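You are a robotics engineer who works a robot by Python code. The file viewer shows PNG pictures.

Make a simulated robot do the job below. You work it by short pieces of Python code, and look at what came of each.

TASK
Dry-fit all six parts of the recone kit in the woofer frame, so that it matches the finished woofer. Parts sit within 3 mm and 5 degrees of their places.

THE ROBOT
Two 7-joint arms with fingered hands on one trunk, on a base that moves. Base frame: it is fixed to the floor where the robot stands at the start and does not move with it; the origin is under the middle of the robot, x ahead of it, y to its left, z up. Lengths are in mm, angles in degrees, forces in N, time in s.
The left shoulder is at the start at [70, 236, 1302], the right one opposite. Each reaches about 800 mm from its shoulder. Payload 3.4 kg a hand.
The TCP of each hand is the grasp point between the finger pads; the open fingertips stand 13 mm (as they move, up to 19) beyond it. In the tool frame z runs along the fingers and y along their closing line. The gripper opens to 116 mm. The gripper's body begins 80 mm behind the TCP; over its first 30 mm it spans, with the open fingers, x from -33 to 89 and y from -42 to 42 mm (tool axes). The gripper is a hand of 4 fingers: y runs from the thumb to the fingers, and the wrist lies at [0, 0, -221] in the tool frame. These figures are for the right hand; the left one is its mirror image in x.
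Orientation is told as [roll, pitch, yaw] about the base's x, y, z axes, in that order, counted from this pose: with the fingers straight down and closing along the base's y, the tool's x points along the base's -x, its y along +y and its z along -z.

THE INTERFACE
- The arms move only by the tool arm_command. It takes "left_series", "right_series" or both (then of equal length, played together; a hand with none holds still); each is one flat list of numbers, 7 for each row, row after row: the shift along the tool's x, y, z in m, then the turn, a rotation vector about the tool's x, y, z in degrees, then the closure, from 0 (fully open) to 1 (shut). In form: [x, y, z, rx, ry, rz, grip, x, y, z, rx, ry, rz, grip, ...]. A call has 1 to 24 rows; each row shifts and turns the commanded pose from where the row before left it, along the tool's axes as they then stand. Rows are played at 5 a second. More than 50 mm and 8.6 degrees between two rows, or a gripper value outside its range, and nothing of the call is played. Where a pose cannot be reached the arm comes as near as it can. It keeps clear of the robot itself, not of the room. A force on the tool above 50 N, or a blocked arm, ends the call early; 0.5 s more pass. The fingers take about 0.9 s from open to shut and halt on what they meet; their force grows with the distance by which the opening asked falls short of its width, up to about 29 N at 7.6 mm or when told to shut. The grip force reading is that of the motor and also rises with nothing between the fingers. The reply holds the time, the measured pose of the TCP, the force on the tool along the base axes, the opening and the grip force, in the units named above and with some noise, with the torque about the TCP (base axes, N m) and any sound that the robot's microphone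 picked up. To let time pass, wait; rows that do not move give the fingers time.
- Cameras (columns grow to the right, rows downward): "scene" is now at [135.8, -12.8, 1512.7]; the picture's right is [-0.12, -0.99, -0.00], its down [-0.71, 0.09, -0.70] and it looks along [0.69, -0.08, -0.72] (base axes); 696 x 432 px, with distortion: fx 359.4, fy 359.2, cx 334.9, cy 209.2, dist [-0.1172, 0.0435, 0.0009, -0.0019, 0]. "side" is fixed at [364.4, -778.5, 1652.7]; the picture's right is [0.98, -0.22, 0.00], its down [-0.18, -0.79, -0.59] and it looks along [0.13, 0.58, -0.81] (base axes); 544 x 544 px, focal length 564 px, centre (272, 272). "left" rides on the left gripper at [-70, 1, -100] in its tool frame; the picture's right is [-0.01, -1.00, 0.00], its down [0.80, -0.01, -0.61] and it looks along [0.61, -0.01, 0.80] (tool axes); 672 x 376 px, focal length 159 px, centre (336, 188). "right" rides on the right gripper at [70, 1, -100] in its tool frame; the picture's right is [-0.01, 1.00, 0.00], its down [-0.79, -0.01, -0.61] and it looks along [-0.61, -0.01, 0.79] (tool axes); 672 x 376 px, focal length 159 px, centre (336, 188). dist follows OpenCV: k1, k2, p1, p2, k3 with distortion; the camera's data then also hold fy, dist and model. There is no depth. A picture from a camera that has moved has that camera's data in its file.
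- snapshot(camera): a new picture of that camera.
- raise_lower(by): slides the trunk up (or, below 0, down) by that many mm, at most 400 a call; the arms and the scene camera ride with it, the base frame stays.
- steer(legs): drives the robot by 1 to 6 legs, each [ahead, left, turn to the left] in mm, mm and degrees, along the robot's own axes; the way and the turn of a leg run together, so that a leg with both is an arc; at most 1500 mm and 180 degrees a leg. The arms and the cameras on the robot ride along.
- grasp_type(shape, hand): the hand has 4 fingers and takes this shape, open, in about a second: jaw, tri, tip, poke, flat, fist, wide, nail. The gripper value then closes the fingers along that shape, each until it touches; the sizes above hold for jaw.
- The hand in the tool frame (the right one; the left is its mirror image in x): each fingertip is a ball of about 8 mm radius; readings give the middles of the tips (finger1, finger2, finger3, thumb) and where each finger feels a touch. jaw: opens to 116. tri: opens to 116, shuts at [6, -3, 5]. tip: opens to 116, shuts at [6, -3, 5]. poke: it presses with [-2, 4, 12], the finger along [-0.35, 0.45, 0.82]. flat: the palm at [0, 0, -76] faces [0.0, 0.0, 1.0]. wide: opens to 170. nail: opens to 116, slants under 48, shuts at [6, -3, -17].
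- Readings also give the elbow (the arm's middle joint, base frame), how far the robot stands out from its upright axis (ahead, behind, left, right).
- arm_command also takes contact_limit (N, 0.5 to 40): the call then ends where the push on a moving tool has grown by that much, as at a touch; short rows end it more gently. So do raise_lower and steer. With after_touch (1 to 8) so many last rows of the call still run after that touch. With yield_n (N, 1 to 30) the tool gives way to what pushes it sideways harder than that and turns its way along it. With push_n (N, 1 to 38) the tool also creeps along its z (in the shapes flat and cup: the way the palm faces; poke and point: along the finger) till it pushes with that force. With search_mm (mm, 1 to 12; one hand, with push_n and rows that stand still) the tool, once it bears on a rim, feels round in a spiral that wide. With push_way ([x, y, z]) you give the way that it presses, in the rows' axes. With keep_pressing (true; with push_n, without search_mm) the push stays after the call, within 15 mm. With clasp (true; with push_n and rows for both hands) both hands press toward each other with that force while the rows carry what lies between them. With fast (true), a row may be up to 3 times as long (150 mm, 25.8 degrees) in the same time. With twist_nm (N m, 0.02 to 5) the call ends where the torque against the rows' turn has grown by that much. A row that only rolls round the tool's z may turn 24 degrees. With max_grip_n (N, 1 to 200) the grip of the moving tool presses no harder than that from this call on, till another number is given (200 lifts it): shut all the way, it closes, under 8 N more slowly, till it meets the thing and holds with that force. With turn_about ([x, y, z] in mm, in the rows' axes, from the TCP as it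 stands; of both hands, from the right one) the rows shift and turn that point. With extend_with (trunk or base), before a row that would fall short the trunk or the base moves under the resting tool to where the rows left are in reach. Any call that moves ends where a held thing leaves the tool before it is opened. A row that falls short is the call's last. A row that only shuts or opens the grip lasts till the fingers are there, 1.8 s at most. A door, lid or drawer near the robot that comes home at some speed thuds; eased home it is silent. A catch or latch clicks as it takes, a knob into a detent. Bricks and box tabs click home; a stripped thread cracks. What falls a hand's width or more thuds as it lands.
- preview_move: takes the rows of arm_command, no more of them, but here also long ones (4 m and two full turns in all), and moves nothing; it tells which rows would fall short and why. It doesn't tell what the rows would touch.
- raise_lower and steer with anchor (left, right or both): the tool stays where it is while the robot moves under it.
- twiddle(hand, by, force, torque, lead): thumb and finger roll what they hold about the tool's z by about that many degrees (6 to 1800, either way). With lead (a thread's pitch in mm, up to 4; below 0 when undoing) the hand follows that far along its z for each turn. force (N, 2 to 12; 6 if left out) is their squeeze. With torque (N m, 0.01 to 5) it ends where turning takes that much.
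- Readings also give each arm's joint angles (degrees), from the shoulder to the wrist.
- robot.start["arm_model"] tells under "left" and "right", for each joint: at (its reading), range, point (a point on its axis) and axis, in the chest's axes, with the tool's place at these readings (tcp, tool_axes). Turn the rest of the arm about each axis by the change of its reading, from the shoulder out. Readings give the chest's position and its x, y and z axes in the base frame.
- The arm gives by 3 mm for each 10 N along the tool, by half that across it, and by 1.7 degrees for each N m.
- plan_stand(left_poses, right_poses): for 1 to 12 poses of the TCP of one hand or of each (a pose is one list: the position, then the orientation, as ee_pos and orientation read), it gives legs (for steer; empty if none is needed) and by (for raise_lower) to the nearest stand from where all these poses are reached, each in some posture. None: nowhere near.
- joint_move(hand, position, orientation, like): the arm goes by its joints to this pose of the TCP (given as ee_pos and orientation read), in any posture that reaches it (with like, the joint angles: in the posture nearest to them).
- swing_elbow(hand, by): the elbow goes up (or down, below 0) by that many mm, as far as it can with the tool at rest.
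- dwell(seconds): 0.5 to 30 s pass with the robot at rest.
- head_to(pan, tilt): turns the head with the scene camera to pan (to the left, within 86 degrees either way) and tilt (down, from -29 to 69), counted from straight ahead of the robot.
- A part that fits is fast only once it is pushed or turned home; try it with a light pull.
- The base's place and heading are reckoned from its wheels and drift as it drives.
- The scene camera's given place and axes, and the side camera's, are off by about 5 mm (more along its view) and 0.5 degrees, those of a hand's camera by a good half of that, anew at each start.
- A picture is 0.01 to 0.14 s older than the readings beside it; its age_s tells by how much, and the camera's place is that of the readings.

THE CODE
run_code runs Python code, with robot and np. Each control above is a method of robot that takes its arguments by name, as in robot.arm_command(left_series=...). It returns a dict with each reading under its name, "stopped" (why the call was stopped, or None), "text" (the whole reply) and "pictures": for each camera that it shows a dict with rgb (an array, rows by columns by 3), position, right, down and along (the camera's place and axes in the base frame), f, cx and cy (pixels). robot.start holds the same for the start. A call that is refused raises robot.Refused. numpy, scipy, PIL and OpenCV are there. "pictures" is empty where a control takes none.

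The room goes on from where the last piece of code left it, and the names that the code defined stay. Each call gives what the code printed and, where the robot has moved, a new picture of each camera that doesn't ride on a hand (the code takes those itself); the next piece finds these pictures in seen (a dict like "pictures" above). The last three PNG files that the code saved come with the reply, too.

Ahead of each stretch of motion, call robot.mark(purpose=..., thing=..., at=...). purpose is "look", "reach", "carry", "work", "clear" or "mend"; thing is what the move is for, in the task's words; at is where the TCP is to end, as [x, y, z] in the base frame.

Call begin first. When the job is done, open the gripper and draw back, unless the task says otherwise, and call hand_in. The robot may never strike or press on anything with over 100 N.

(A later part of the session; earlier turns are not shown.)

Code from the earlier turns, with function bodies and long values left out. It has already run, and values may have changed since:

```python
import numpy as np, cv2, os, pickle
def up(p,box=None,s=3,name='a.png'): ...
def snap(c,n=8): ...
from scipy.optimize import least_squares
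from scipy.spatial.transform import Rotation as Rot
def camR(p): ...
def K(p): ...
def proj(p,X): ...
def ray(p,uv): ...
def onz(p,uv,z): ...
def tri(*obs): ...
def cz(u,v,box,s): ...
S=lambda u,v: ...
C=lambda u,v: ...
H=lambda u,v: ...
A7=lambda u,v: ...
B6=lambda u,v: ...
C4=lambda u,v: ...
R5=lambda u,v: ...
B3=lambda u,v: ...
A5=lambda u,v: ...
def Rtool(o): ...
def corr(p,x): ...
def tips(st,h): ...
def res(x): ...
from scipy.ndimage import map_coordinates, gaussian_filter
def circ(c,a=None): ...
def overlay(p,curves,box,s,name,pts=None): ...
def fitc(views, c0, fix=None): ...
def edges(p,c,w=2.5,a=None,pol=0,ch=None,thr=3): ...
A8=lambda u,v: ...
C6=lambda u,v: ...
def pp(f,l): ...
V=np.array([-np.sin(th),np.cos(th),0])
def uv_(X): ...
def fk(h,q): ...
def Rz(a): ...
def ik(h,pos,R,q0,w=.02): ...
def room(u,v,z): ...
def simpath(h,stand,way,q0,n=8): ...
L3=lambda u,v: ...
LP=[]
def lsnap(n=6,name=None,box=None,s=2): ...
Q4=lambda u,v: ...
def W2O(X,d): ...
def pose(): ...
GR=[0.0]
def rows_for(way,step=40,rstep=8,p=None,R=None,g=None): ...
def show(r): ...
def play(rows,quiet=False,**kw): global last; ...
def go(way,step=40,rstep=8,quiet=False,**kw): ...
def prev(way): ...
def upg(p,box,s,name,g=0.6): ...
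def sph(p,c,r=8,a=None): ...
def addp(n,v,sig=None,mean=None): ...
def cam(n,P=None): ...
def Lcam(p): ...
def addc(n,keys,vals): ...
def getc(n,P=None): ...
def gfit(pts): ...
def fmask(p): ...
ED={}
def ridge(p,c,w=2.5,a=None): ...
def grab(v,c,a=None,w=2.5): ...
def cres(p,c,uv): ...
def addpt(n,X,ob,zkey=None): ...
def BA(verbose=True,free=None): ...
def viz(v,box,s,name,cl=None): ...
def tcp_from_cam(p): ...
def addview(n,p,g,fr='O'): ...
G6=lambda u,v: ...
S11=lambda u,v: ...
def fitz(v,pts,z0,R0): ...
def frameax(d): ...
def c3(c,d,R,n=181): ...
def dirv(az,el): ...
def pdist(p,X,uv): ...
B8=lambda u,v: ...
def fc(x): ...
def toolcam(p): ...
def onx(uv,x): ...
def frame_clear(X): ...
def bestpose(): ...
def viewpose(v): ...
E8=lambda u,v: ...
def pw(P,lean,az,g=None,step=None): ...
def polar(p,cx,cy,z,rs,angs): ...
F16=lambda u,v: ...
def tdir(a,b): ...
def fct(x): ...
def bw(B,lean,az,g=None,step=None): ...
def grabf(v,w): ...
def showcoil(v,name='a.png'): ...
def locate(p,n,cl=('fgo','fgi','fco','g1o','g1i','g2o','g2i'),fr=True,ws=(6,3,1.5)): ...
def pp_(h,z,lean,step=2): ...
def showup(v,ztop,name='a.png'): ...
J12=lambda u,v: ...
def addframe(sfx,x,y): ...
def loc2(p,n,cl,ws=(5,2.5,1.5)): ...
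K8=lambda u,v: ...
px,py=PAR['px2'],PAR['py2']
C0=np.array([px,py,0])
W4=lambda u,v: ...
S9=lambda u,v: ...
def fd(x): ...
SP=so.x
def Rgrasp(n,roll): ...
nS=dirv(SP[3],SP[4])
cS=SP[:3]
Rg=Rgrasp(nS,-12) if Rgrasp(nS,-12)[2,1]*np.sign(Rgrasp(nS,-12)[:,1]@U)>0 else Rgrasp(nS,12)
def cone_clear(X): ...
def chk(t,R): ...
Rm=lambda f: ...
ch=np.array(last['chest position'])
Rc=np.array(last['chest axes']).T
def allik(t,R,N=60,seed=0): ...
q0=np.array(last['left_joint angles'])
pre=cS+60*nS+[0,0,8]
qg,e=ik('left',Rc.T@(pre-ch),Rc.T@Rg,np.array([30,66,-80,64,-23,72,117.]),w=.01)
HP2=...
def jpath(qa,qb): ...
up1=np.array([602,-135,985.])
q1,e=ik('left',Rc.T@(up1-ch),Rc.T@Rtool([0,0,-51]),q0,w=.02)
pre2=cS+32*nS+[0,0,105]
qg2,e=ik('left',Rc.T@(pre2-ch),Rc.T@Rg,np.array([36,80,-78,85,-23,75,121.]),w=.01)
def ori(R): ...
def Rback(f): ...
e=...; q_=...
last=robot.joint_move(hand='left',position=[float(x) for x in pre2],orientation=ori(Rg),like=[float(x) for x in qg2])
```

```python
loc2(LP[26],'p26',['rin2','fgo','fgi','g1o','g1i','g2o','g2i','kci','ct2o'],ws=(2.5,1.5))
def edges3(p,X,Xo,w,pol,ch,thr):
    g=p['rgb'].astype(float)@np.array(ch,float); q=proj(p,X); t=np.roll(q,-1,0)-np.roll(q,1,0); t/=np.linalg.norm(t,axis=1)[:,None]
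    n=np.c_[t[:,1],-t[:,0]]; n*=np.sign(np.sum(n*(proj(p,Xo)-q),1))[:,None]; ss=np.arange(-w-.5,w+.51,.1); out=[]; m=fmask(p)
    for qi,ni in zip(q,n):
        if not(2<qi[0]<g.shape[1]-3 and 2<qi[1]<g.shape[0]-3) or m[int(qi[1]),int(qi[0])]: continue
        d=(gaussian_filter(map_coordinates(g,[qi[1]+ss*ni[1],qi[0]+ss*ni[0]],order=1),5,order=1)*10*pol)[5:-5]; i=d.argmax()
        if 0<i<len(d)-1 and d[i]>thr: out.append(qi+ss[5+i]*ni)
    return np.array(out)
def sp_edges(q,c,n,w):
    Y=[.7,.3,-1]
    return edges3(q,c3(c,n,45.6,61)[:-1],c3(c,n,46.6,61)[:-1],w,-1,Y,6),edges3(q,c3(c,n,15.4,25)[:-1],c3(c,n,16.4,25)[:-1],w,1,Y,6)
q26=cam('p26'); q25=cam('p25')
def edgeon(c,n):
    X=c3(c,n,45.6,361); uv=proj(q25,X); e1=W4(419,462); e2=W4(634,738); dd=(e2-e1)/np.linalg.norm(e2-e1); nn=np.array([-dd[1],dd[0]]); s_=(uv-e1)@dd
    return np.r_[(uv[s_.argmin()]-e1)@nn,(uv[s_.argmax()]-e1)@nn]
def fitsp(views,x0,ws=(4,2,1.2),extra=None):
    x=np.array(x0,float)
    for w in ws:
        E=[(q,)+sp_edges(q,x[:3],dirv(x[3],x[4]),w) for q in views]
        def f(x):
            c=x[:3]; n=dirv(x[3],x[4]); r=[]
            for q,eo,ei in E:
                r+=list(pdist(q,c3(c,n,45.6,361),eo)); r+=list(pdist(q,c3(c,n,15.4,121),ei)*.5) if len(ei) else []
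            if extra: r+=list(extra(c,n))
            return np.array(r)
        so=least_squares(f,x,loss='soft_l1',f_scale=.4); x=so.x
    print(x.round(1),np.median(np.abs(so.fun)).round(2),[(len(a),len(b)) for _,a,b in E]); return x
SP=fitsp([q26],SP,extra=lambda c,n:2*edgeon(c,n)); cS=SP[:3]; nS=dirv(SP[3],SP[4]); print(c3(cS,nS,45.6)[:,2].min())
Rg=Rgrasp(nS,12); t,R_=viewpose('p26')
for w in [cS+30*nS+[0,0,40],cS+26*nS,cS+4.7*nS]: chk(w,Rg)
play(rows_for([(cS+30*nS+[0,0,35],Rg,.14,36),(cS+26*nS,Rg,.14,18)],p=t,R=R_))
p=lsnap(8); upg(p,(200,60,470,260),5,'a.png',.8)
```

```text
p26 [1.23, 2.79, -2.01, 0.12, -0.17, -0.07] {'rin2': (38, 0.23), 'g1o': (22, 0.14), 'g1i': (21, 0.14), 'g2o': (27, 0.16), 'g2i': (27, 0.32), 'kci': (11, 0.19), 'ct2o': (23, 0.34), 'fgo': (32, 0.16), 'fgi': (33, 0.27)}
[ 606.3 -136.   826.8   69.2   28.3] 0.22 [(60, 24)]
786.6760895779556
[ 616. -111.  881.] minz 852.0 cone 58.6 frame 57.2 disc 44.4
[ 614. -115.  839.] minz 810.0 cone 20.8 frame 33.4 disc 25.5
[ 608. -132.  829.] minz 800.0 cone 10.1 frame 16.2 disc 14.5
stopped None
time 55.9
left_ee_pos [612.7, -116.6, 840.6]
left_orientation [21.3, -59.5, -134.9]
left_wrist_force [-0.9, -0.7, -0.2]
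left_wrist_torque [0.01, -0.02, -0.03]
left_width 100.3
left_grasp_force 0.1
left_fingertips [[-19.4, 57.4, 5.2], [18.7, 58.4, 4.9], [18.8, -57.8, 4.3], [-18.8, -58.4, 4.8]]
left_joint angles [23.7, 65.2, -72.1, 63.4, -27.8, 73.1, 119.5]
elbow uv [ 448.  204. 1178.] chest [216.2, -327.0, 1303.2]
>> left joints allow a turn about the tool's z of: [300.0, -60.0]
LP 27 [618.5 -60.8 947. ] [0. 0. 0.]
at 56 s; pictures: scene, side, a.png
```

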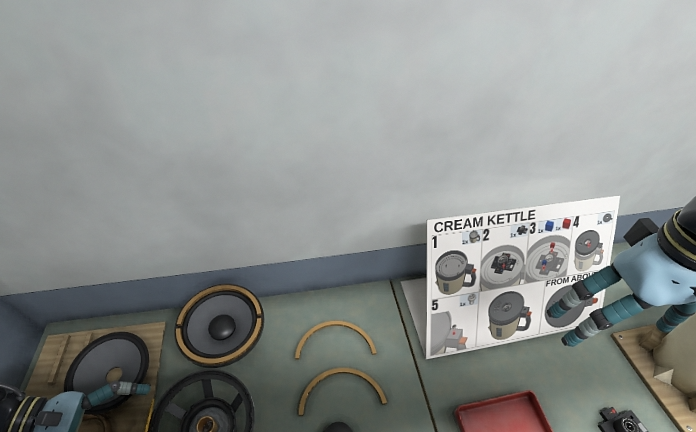

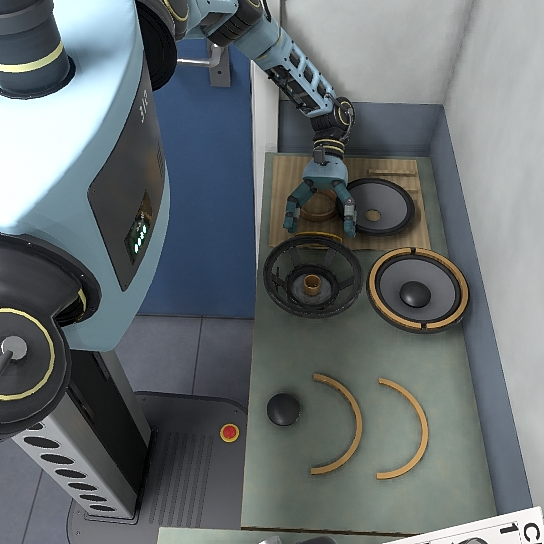

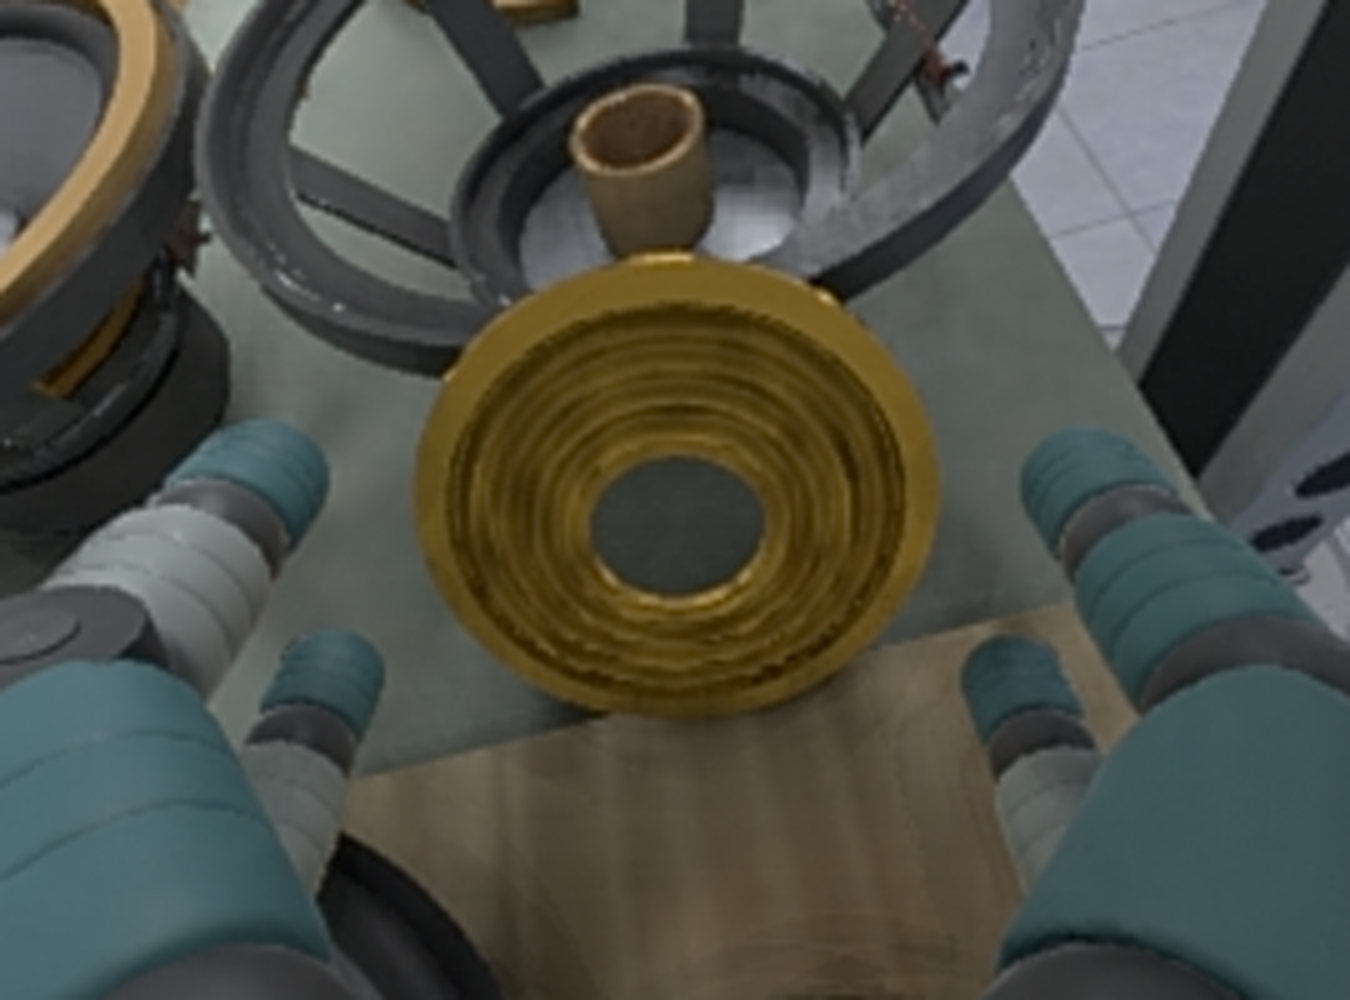

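```python
def fitsp_tool(p,x0,ws=(4,2,1.2)):
    q=toolcam(p); x=np.array(x0,float)
    for w in ws:
        eo,ei=sp_edges(q,x[:3],tdir(x[3],x[4]),w)
        def f(x):
            c=x[:3]; n=tdir(x[3],x[4]); return np.r_[pdist(q,c3(c,n,45.6,361),eo),pdist(q,c3(c,n,15.4,121),ei)*.7]
        so=least_squares(f,x,loss='soft_l1',f_scale=.3); x=so.x
    print(x.round(2),np.median(np.abs(so.fun)).round(2),len(eo),len(ei)); return x
for i,z in [(20,47),(21,10.5),(22,11.5),(23,12)]: fitsp_tool(LP[i],[0,0,z,0,0])
x=fitsp_tool(LP[27],[0,0,27,0,0])
t,R_=loc2(LP[27],'p27',['rin2','fgo','fgi','g1o','g1i','ct2o','ct2i'],ws=(2.5,1.5)); print(R_.T@(cS-t),R_.T@(-nS))
SP2=fitsp([q26,cam('p27')],SP,extra=lambda c,n:2*edgeon(c,n)); print(R_.T@(SP2[:3]-t),R_.T@(-dirv(SP2[3],SP2[4])))
```

```text
[ 1.87 -1.54 47.66 -0.11  0.47] 0.1 60 24
[-1.07 -0.1  10.73 -0.09  0.42] 0.09 60 24
[-0.21  0.4  13.38  0.02  0.15] 0.11 42 24
[-0.52  0.77 13.7   0.1   0.34] 0.19 42 24
[ 0.99  0.16 25.27 -1.2   1.41] 0.2 58 24
p27 [-0.82, 2.59, -1.1, -0.01, -0.06, 0.04] {'rin2': (28, 0.18), 'g1o': (11, 0.16), 'g1i': (15, 0.38), 'ct2o': (24, 0.16), 'ct2i': (24, 0.15), 'fgo': (44, 0.12), 'fgi': (39, 0.19)}
[ 0.98668117 -0.07455964 25.20913842] [ 3.33182107e-03 -3.06596804e-04  9.99974463e-01]
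[ 606.6 -136.2  826.9   69.9   27.4] 0.3 [(60, 24), (57, 24)]
[ 0.96484575  0.18747424 25.23680218] [-0.00977073  0.01297203  0.9998489 ]
at 56 s; pictures: none, as the robot has not moved
```

```python
nT=np.array([-.014,.017,1]); nT/=np.linalg.norm(nT); rv=np.degrees(np.cross([0,0,1],nT)); d3=np.array([1.0,.15,25.25])-4.5*nT
print(d3,rv)
rows=[list(d3*f/1000)+list(rv*f)+[g] for f,g in [(.4,.16),(.3,.18),(.2,.19),(.1,.19)]]
play(rows,contact_limit=3,max_grip_n=10,quiet=True)
p=lsnap(6); x=fitsp_tool(p,[0,0,4.5,0,0]); show(last); upg(p,(200,60,470,260),5,'a.png',.8)
```

```text
[ 1.06298473  0.07351854 20.75109085] [-0.97379214 -0.80194646  0.        ]
LP 28 [613.4 -76.3 934. ] [0. 0. 0.]
[-1.36 -0.29  2.96 -0.74  0.02] 0.22 55 24
stopped None
time 57.5
left_ee_pos [607.4, -135.7, 827.8]
left_orientation [22.6, -60.3, -135.1]
left_wrist_force [-0.6, -0.1, 0.3]
left_wrist_torque [-0.01, -0.02, 0.01]
left_width 94.7
left_grasp_force 0.1
left_fingertips [[-19.9, 54.8, 4.8], [18.4, 53.8, 4.7], [18.7, -54.3, 5.4], [-18.6, -54.8, 5.7]]
left_joint angles [22.5, 63.0, -72.1, 63.3, -26.9, 70.8, 118.8]
elbow uv [ 450.  194. 1170.] chest [216.1, -327.0, 1303.2]
>> left joints allow a turn about the tool's z of: [300.0, -60.0]
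at 57 s; pictures: scene, side, a.png
```

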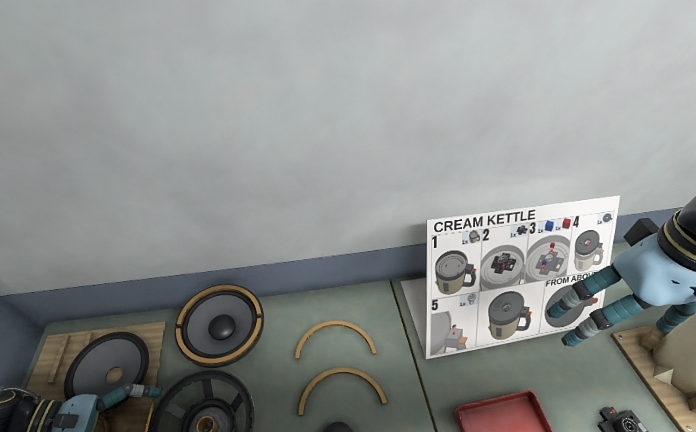

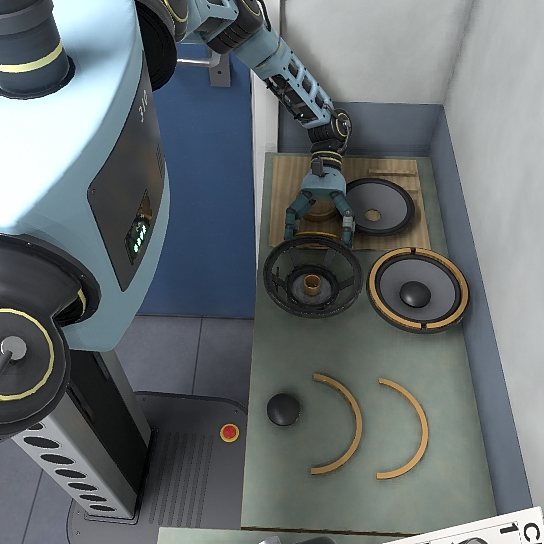

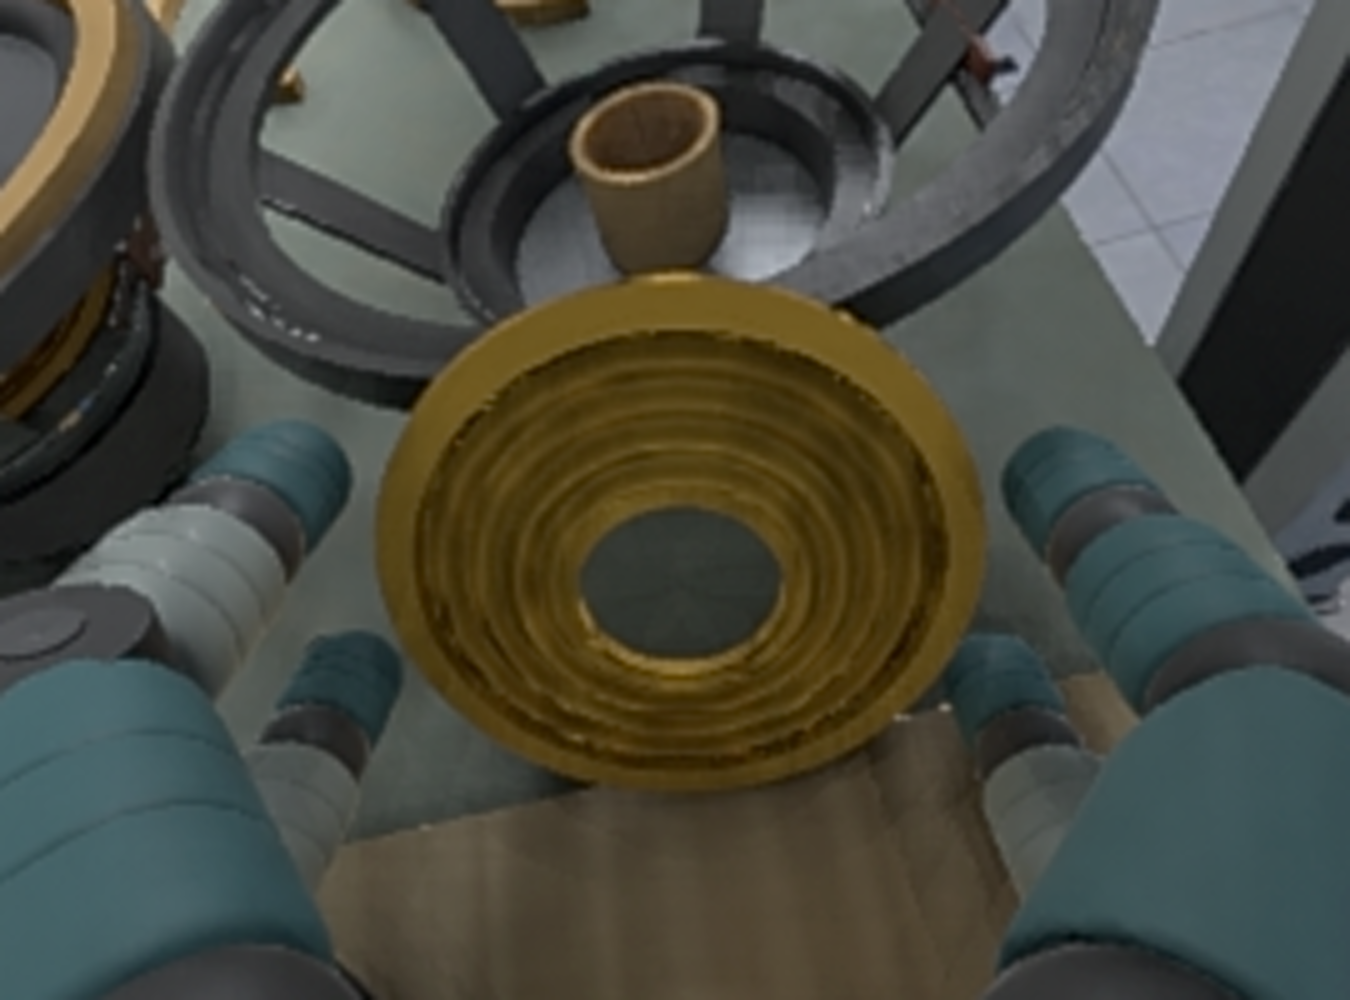

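```python
play([[-.0008,-.0002,-.0012,0,0,0,.215],[0,0,0,0,0,0,.24],[0,0,0,0,0,0,.26],[0,0,0,0,0,0,1],[0,0,0,0,0,0,1],[0,0,0,0,0,0,1]],max_grip_n=10)
p=lsnap(6); x=fitsp_tool(p,[0,0,4,0,0]); upg(p,(200,60,470,260),5,'a.png',.8)
```

```text
stopped None
time 59.3
left_ee_pos [605.9, -133.8, 829.3]
left_orientation [22.6, -60.3, -135.1]
left_wrist_force [1.1, 0.0, 0.7]
left_wrist_torque [0.0, 0.02, 0.04]
left_width 76.1
left_grasp_force 10.1
left_fingertips [[-19.2, 46.5, 5.3], [19.1, 46.5, 5.0], [18.8, -46.1, 5.4], [-18.6, -46.0, 4.1]]
left_joint angles [22.5, 63.4, -72.0, 63.6, -26.8, 70.9, 118.8]
elbow uv [ 449.  197. 1167.] chest [216.0, -327.0, 1303.2]
>> left_mean force: [-0.01, -0.08, 0.03]
>> left_touch: [[-15.1, 40.2, 5.0], [16.6, 40.8, 4.8], [16.0, -41.9, 2.1], [-16.5, -41.5, 1.3]]
>> left joints allow a turn about the tool's z of: [300.0, -60.0]
LP 29 [612.8 -75.3 936.3] [0. 0. 0.]
[-0.25  0.57  3.69 -1.81 -3.73] 0.2 43 24
at 59 s; pictures: scene, side, a.png
```

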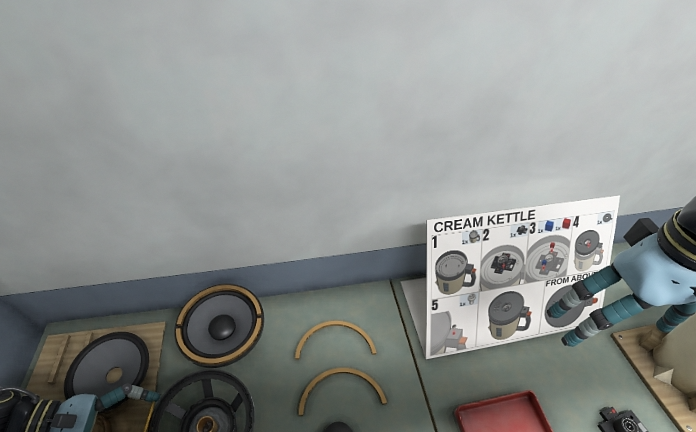

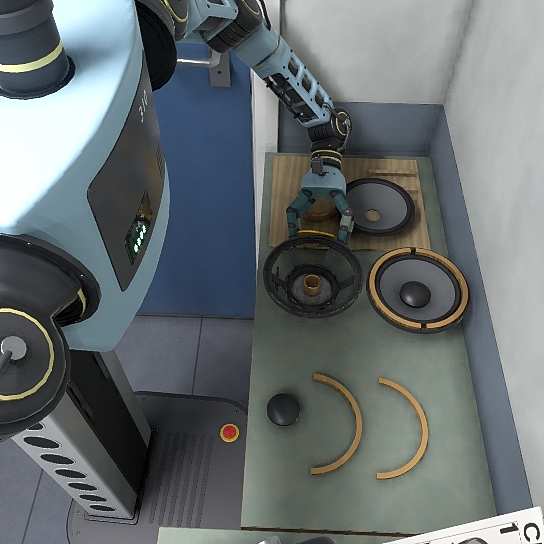

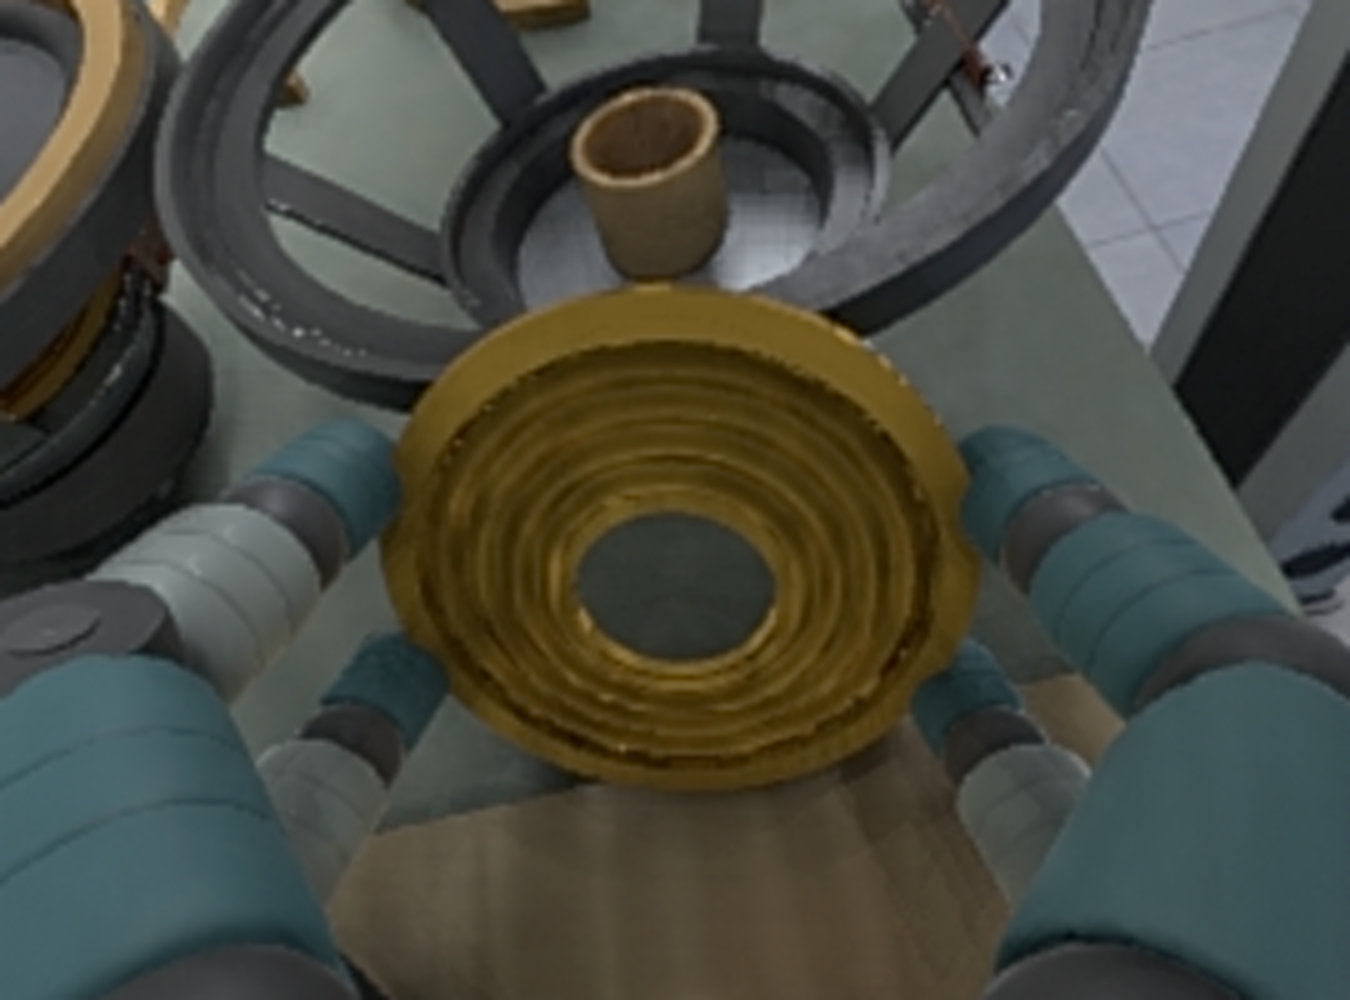

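```python
robot.mark(purpose='carry',thing='spider',at=[568,-234,833])
t,R_=bestpose(); Rg=R_.copy()
def Rback(f,fy=None):
    fy=f if fy is None else fy
    return Rtool([0,0,-110.4-114.6*fy])@(Rot.from_rotvec(Rot.from_matrix(Rtool([0,0,-110.4]).T@Rg).as_rotvec()*(1-f)).as_matrix())
wayb=[(t+4*nS+[0,0,14],Rg,1,15),(t+10*nS+[0,0,55],Rback(.12),1,22),([612,-125,915],Rback(.35),1),([600,-160,925],Rback(.6),1),([580,-205,912],Rback(.85),1),([px,py,885],Rback(1),1),([px,py,850],Rback(1),1)]
prev(wayb)
play(rows_for(wayb[:2],p=t,R=R_),max_grip_n=7)
p=lsnap(6); x=fitsp_tool(p,x); upg(p,(200,60,470,260),5,'a.png',.8)
```

```text
every row is in reach
left fingertips at the last pose, as now bent (base frame): [[524.0, -252.0, 845.0], [551.0, -279.0, 845.0], [616.0, -214.0, 845.0], [589.0, -187.0, 846.0]]
stopped None
time 61.0
left_ee_pos [609.6, -125.9, 888.9]
left_orientation [16.2, -53.7, -142.4]
left_wrist_force [0.2, -0.5, 0.0]
left_wrist_torque [0.0, 0.02, 0.0]
left_width 76.7
left_grasp_force 7.6
left_fingertips [[-19.3, 46.7, 4.5], [19.1, 46.5, 5.0], [19.0, -47.0, 5.5], [-18.6, -46.0, 4.1]]
left_joint angles [31.7, 73.2, -72.8, 79.3, -41.2, 72.9, 129.8]
elbow uv [ 449.  221. 1217.] chest [216.2, -327.0, 1303.2]
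>> left_touch: [[-16.2, 40.9, 5.0], [16.4, 41.4, 5.6], [15.9, -42.2, 1.8], [-16.6, -41.8, 0.1]]
>> left joints allow a turn about the tool's z of: [310.0, -40.0]
LP 30 [ 623.   -81.8 1000.3] [0. 0. 0.]
[-0.2   0.56  4.11 -1.5  -3.96] 0.2 42 24
at 61 s; pictures: scene, side, a.png
```

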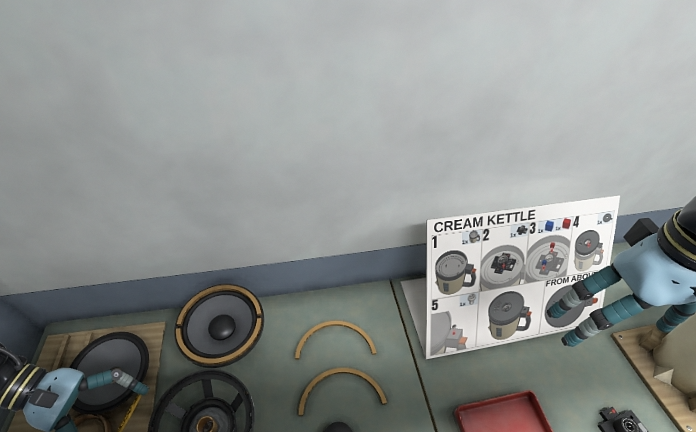

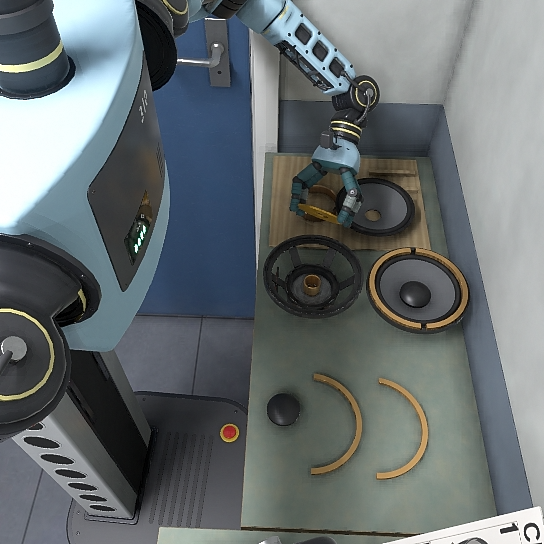

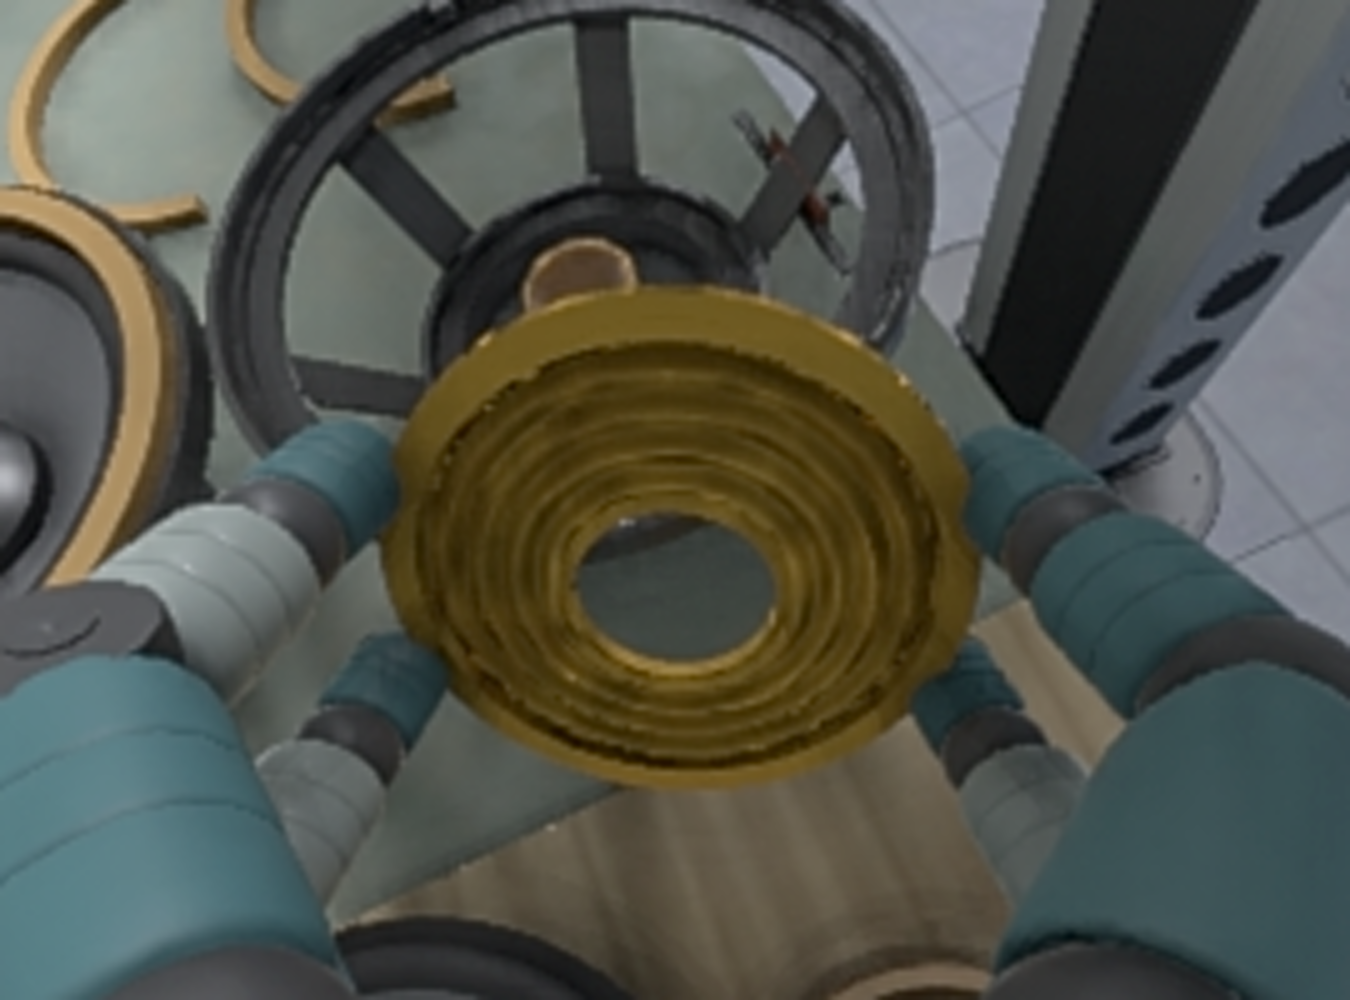

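```python
t,R_=bestpose()
rows=rows_for(wayb[2:],step=35,rstep=8.4,p=t,R=R_); print(len(rows))
play(rows)
p=lsnap(8); x=fitsp_tool(p,x); upg(p,(170,0,520,260),4,'a.png',.6)
```

```text
16
stopped None
time 65.8
left_ee_pos [570.2, -233.3, 850.6]
left_orientation [0.3, -0.1, 135.1]
left_wrist_force [-0.3, -0.5, 0.3]
left_wrist_torque [0.0, 0.02, 0.0]
left_width 69.3
left_grasp_force 7.0
left_fingertips [[-19.0, 47.6, 4.4], [17.9, 38.8, 5.5], [18.5, -45.0, 4.7], [-19.0, -41.8, 4.3]]
left_joint angles [43.5, 58.8, -87.4, 121.0, -130.9, 71.8, 131.3]
elbow uv [ 498.  182. 1185.] chest [215.1, -329.1, 1303.3]
>> left_touch: [[-16.3, 42.3, 4.1], [15.0, 40.7, 13.4], [17.3, -39.7, 1.4], [-15.4, -38.1, -7.7]]
>> left joints allow a turn about the tool's z of: [320.0, -40.0]
LP 31 [ 519.2 -185.5  950.2] [0. 0. 0.]
[  0.4    2.1    3.6  -13.41  -9.8 ] 0.38 43 24
at 66 s; pictures: scene, side, a.png
```

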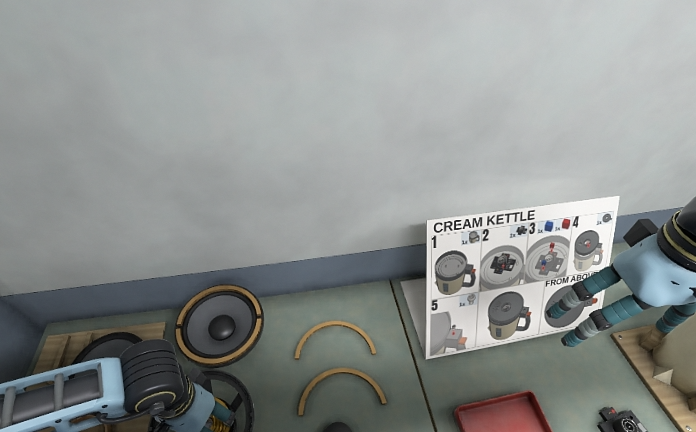

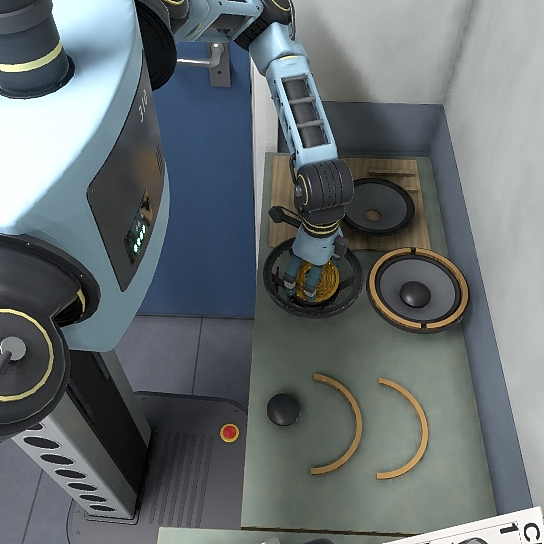

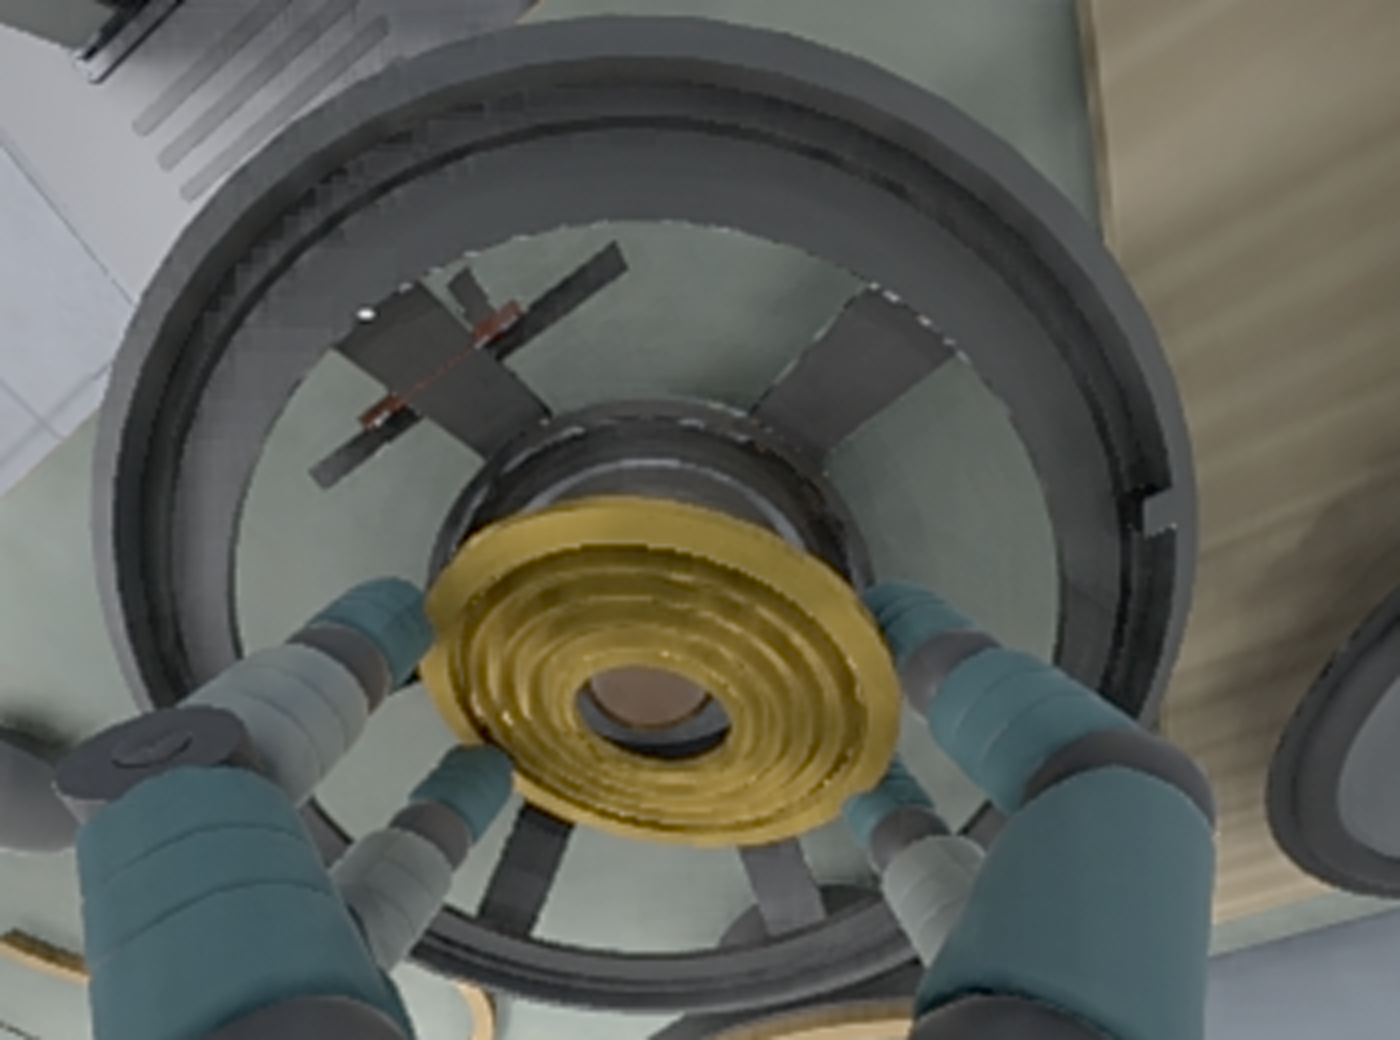

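```python
x=fitsp_tool(LP[31],x,ws=(2,1.2))
t,R_=loc2(LP[31],'p31',['rin2','kci','kco'])
cW=t+R_@x[:3]; nW=-R_@tdir(x[3],x[4]); print(t,cW,nW,np.degrees(np.arccos(nW[2])),px,py)
low=np.r_[nW[:2],0]/np.linalg.norm(nW[:2]); print('low dir',np.degrees(np.arctan2(low[1],low[0])),'delta',(cW-C0)@low)
q=cam('p31'); im=dict(q); im['rgb']=(255*(q['rgb']/255.)**.6).astype(np.uint8)
overlay(im,[c3(cW,nW,45.6),c3(cW,nW,15.4),circ(getc('ct2o')),circ(getc('seat2'))],(265,90,405,220),8,'a.png')
print(robot.snapshot(camera='left')['pictures']['left']['position'])
```

```text
[  0.39   2.1    3.59 -13.41  -9.84] 0.35 43 24
p31 [3.51, 0.04, -0.22, -0.0, -0.01, 0.05] {'rin2': (29, 0.18), 'kci': (36, 0.4), 'kco': (26, 0.31)}
[ 571.10965243 -232.46330225  850.6442994 ] [ 569.88646371 -234.23981548  847.06733843] [ 0.04685094 -0.27738462  0.95952979] 16.35614765972032 568.4436267242012 -233.5964636363734
low dir -80.41308487955477 delta 0.8746620671343199
[ 519.2 -185.5  950.2]
at 66 s; pictures: a.png
```

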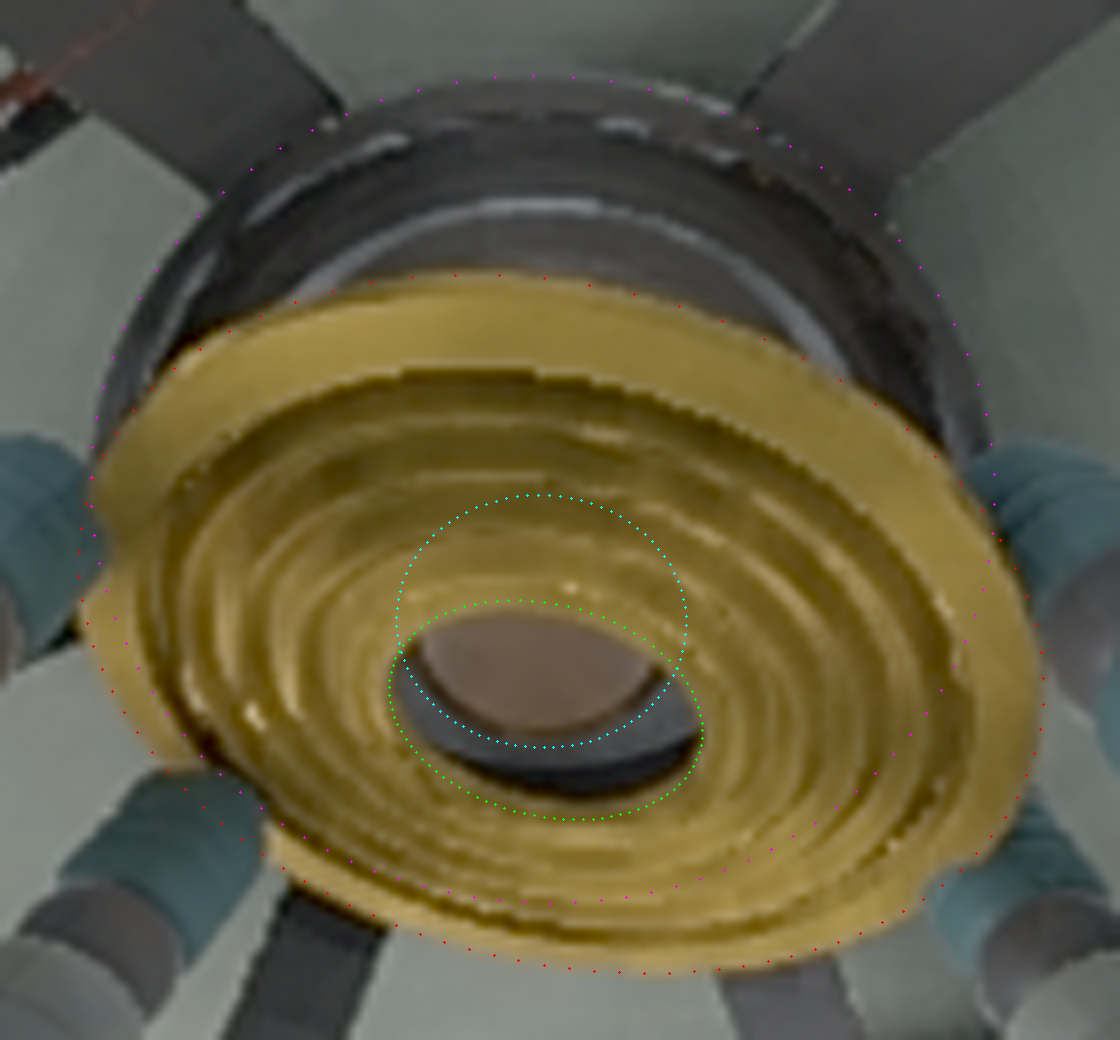

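```python
Rf=Rtool([0,0,135]); cTn=np.array([.2,1.2,3.6])
tg=C0-1.2*low+[0,0,838.6]-Rf@cTn
rows=rows_for([(tg,Rf,1,3.5)],p=t,R=R_)+[[0,0,0,0,0,0,.335]]*3
play(rows,contact_limit=4)
p=lsnap(8); x=fitsp_tool(p,x); upg(p,(200,40,470,240),5,'a.png',.6)
t,R_=loc2(p,'p32',['rin2','kci','kco']); cW=t+R_@x[:3]; nW=-R_@tdir(x[3],x[4]); print(t,cW-C0,np.degrees(np.arccos(nW[2])))
```

```text
stopped None
time 67.6
left_ee_pos [567.4, -232.0, 842.6]
left_orientation [-0.4, 0.0, 135.1]
left_wrist_force [0.0, 0.6, 0.7]
left_wrist_torque [0.01, -0.01, -0.01]
left_width 76.8
left_grasp_force 0.0
left_fingertips [[-18.6, 49.9, 4.5], [19.1, 41.2, 4.9], [18.8, -46.4, 4.9], [-18.5, -43.6, 4.4]]
left_joint angles [42.6, 58.2, -88.0, 120.4, -132.9, 71.3, 132.1]
elbow uv [ 498.  179. 1180.] chest [215.0, -329.1, 1303.3]
>> left_mean force: [-0.11, -0.06, 0.49]
>> left joints allow a turn about the tool's z of: [320.0, -40.0]
LP 32 [ 516.3 -183.9  942.2] [0. 0. 0.]
[  0.18   2.24   3.09 -13.97  -9.61] 0.29 44 21
p32 [2.23, 0.18, -0.03, 0.06, -0.11, 0.17] {'rin2': (25, 0.21), 'kci': (34, 0.5), 'kco': (28, 0.47)}
[ 568.44780453 -231.31376027  842.78157718] [-1.43678297e+00  5.74335548e-01  8.39685352e+02] 16.886885582908292
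at 68 s; pictures: scene, side, a.png
```

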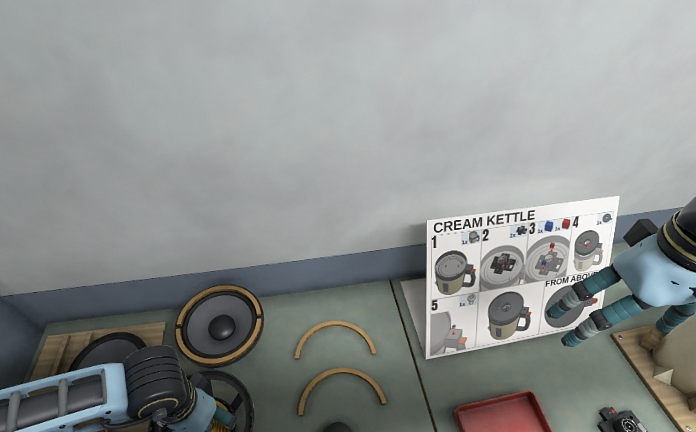

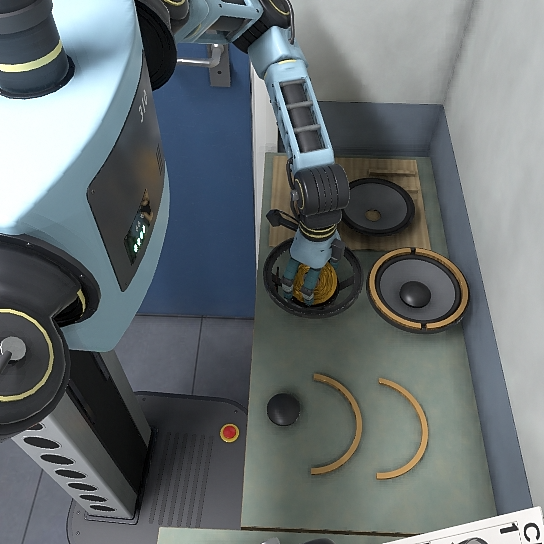

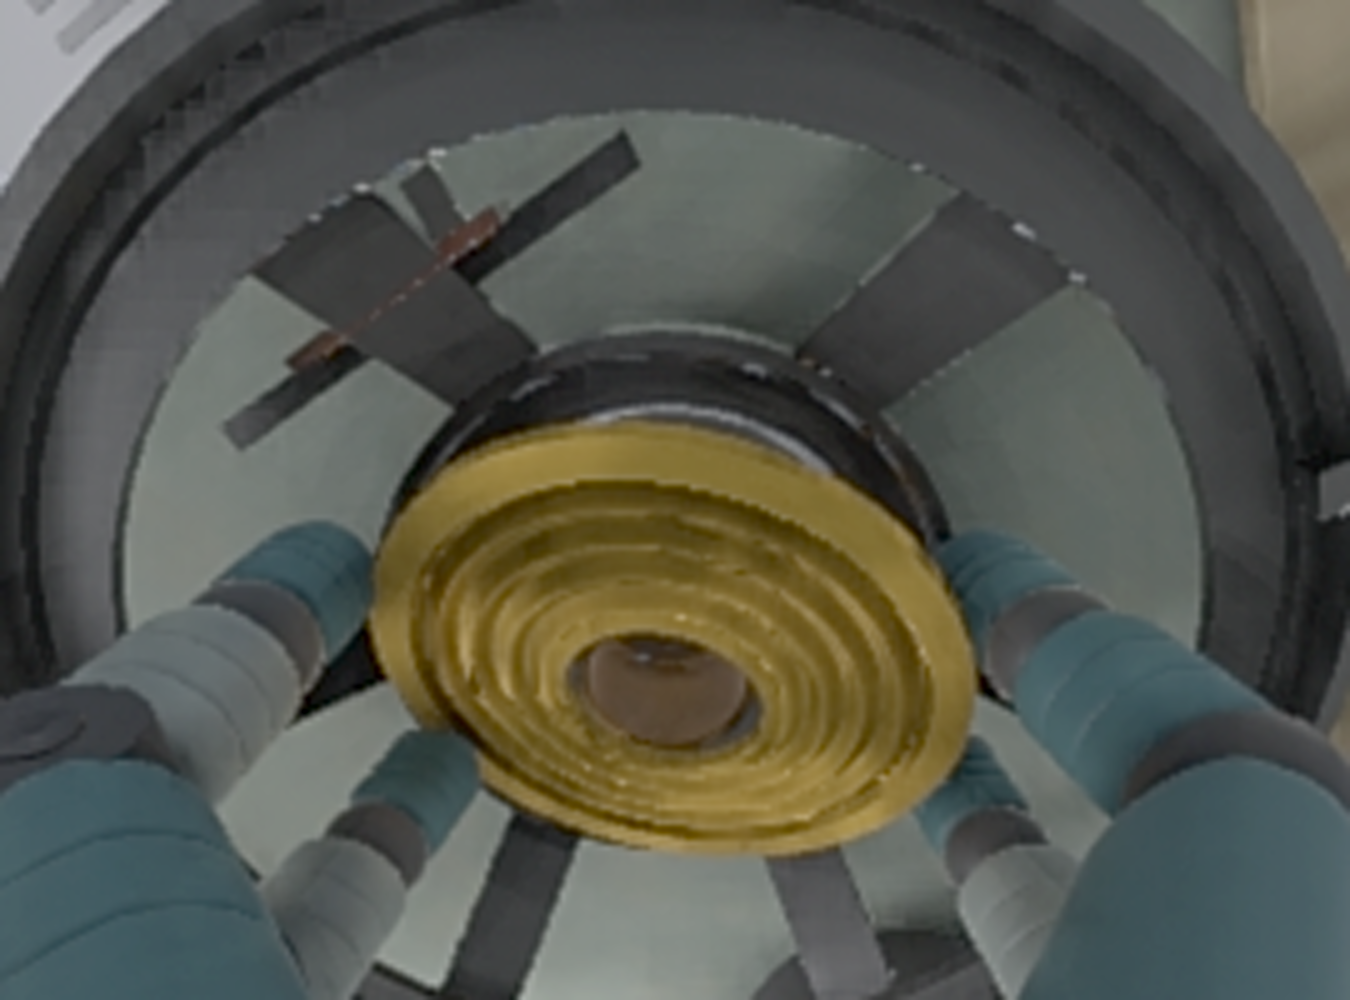

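```python
t,R_=loc2(LP[32],'p32',['rin2','seat2'],ws=(2.5,1.5))
q=cam('p32'); cW=t+R_@x[:3]; nW=-R_@tdir(x[3],x[4]); print(t,(cW-C0).round(2))
im=dict(q); im['rgb']=(255*(q['rgb']/255.)**.55).astype(np.uint8)
overlay(im,[c3(cW+1.5*nW,nW,15.8),c3(cW-1.5*nW,nW,15.8),circ(getc('ct2o')),circ(getc('ct2i'))],(305,152,362,200),20,'a.png')
overlay(im,[c3(cW+1.5*nW,nW,45.4),c3(cW-1.5*nW,nW,45.4),circ(getc('seat2')),circ(getc('rin2'))],(215,50,450,240),5,'b.png',np.r_[ED['p32','rin2'],ED['p32','seat2']])
```

```text
p32 [2.57, 0.07, 0.13, -0.01, 0.05, 0.11] {'rin2': (24, 0.16), 'seat2': (26, 0.29)}
[ 568.38115085 -231.2290186   842.50580134] [-1.5100e+00  6.6000e-01  8.3941e+02]
at 68 s; pictures: a.png, b.png
```

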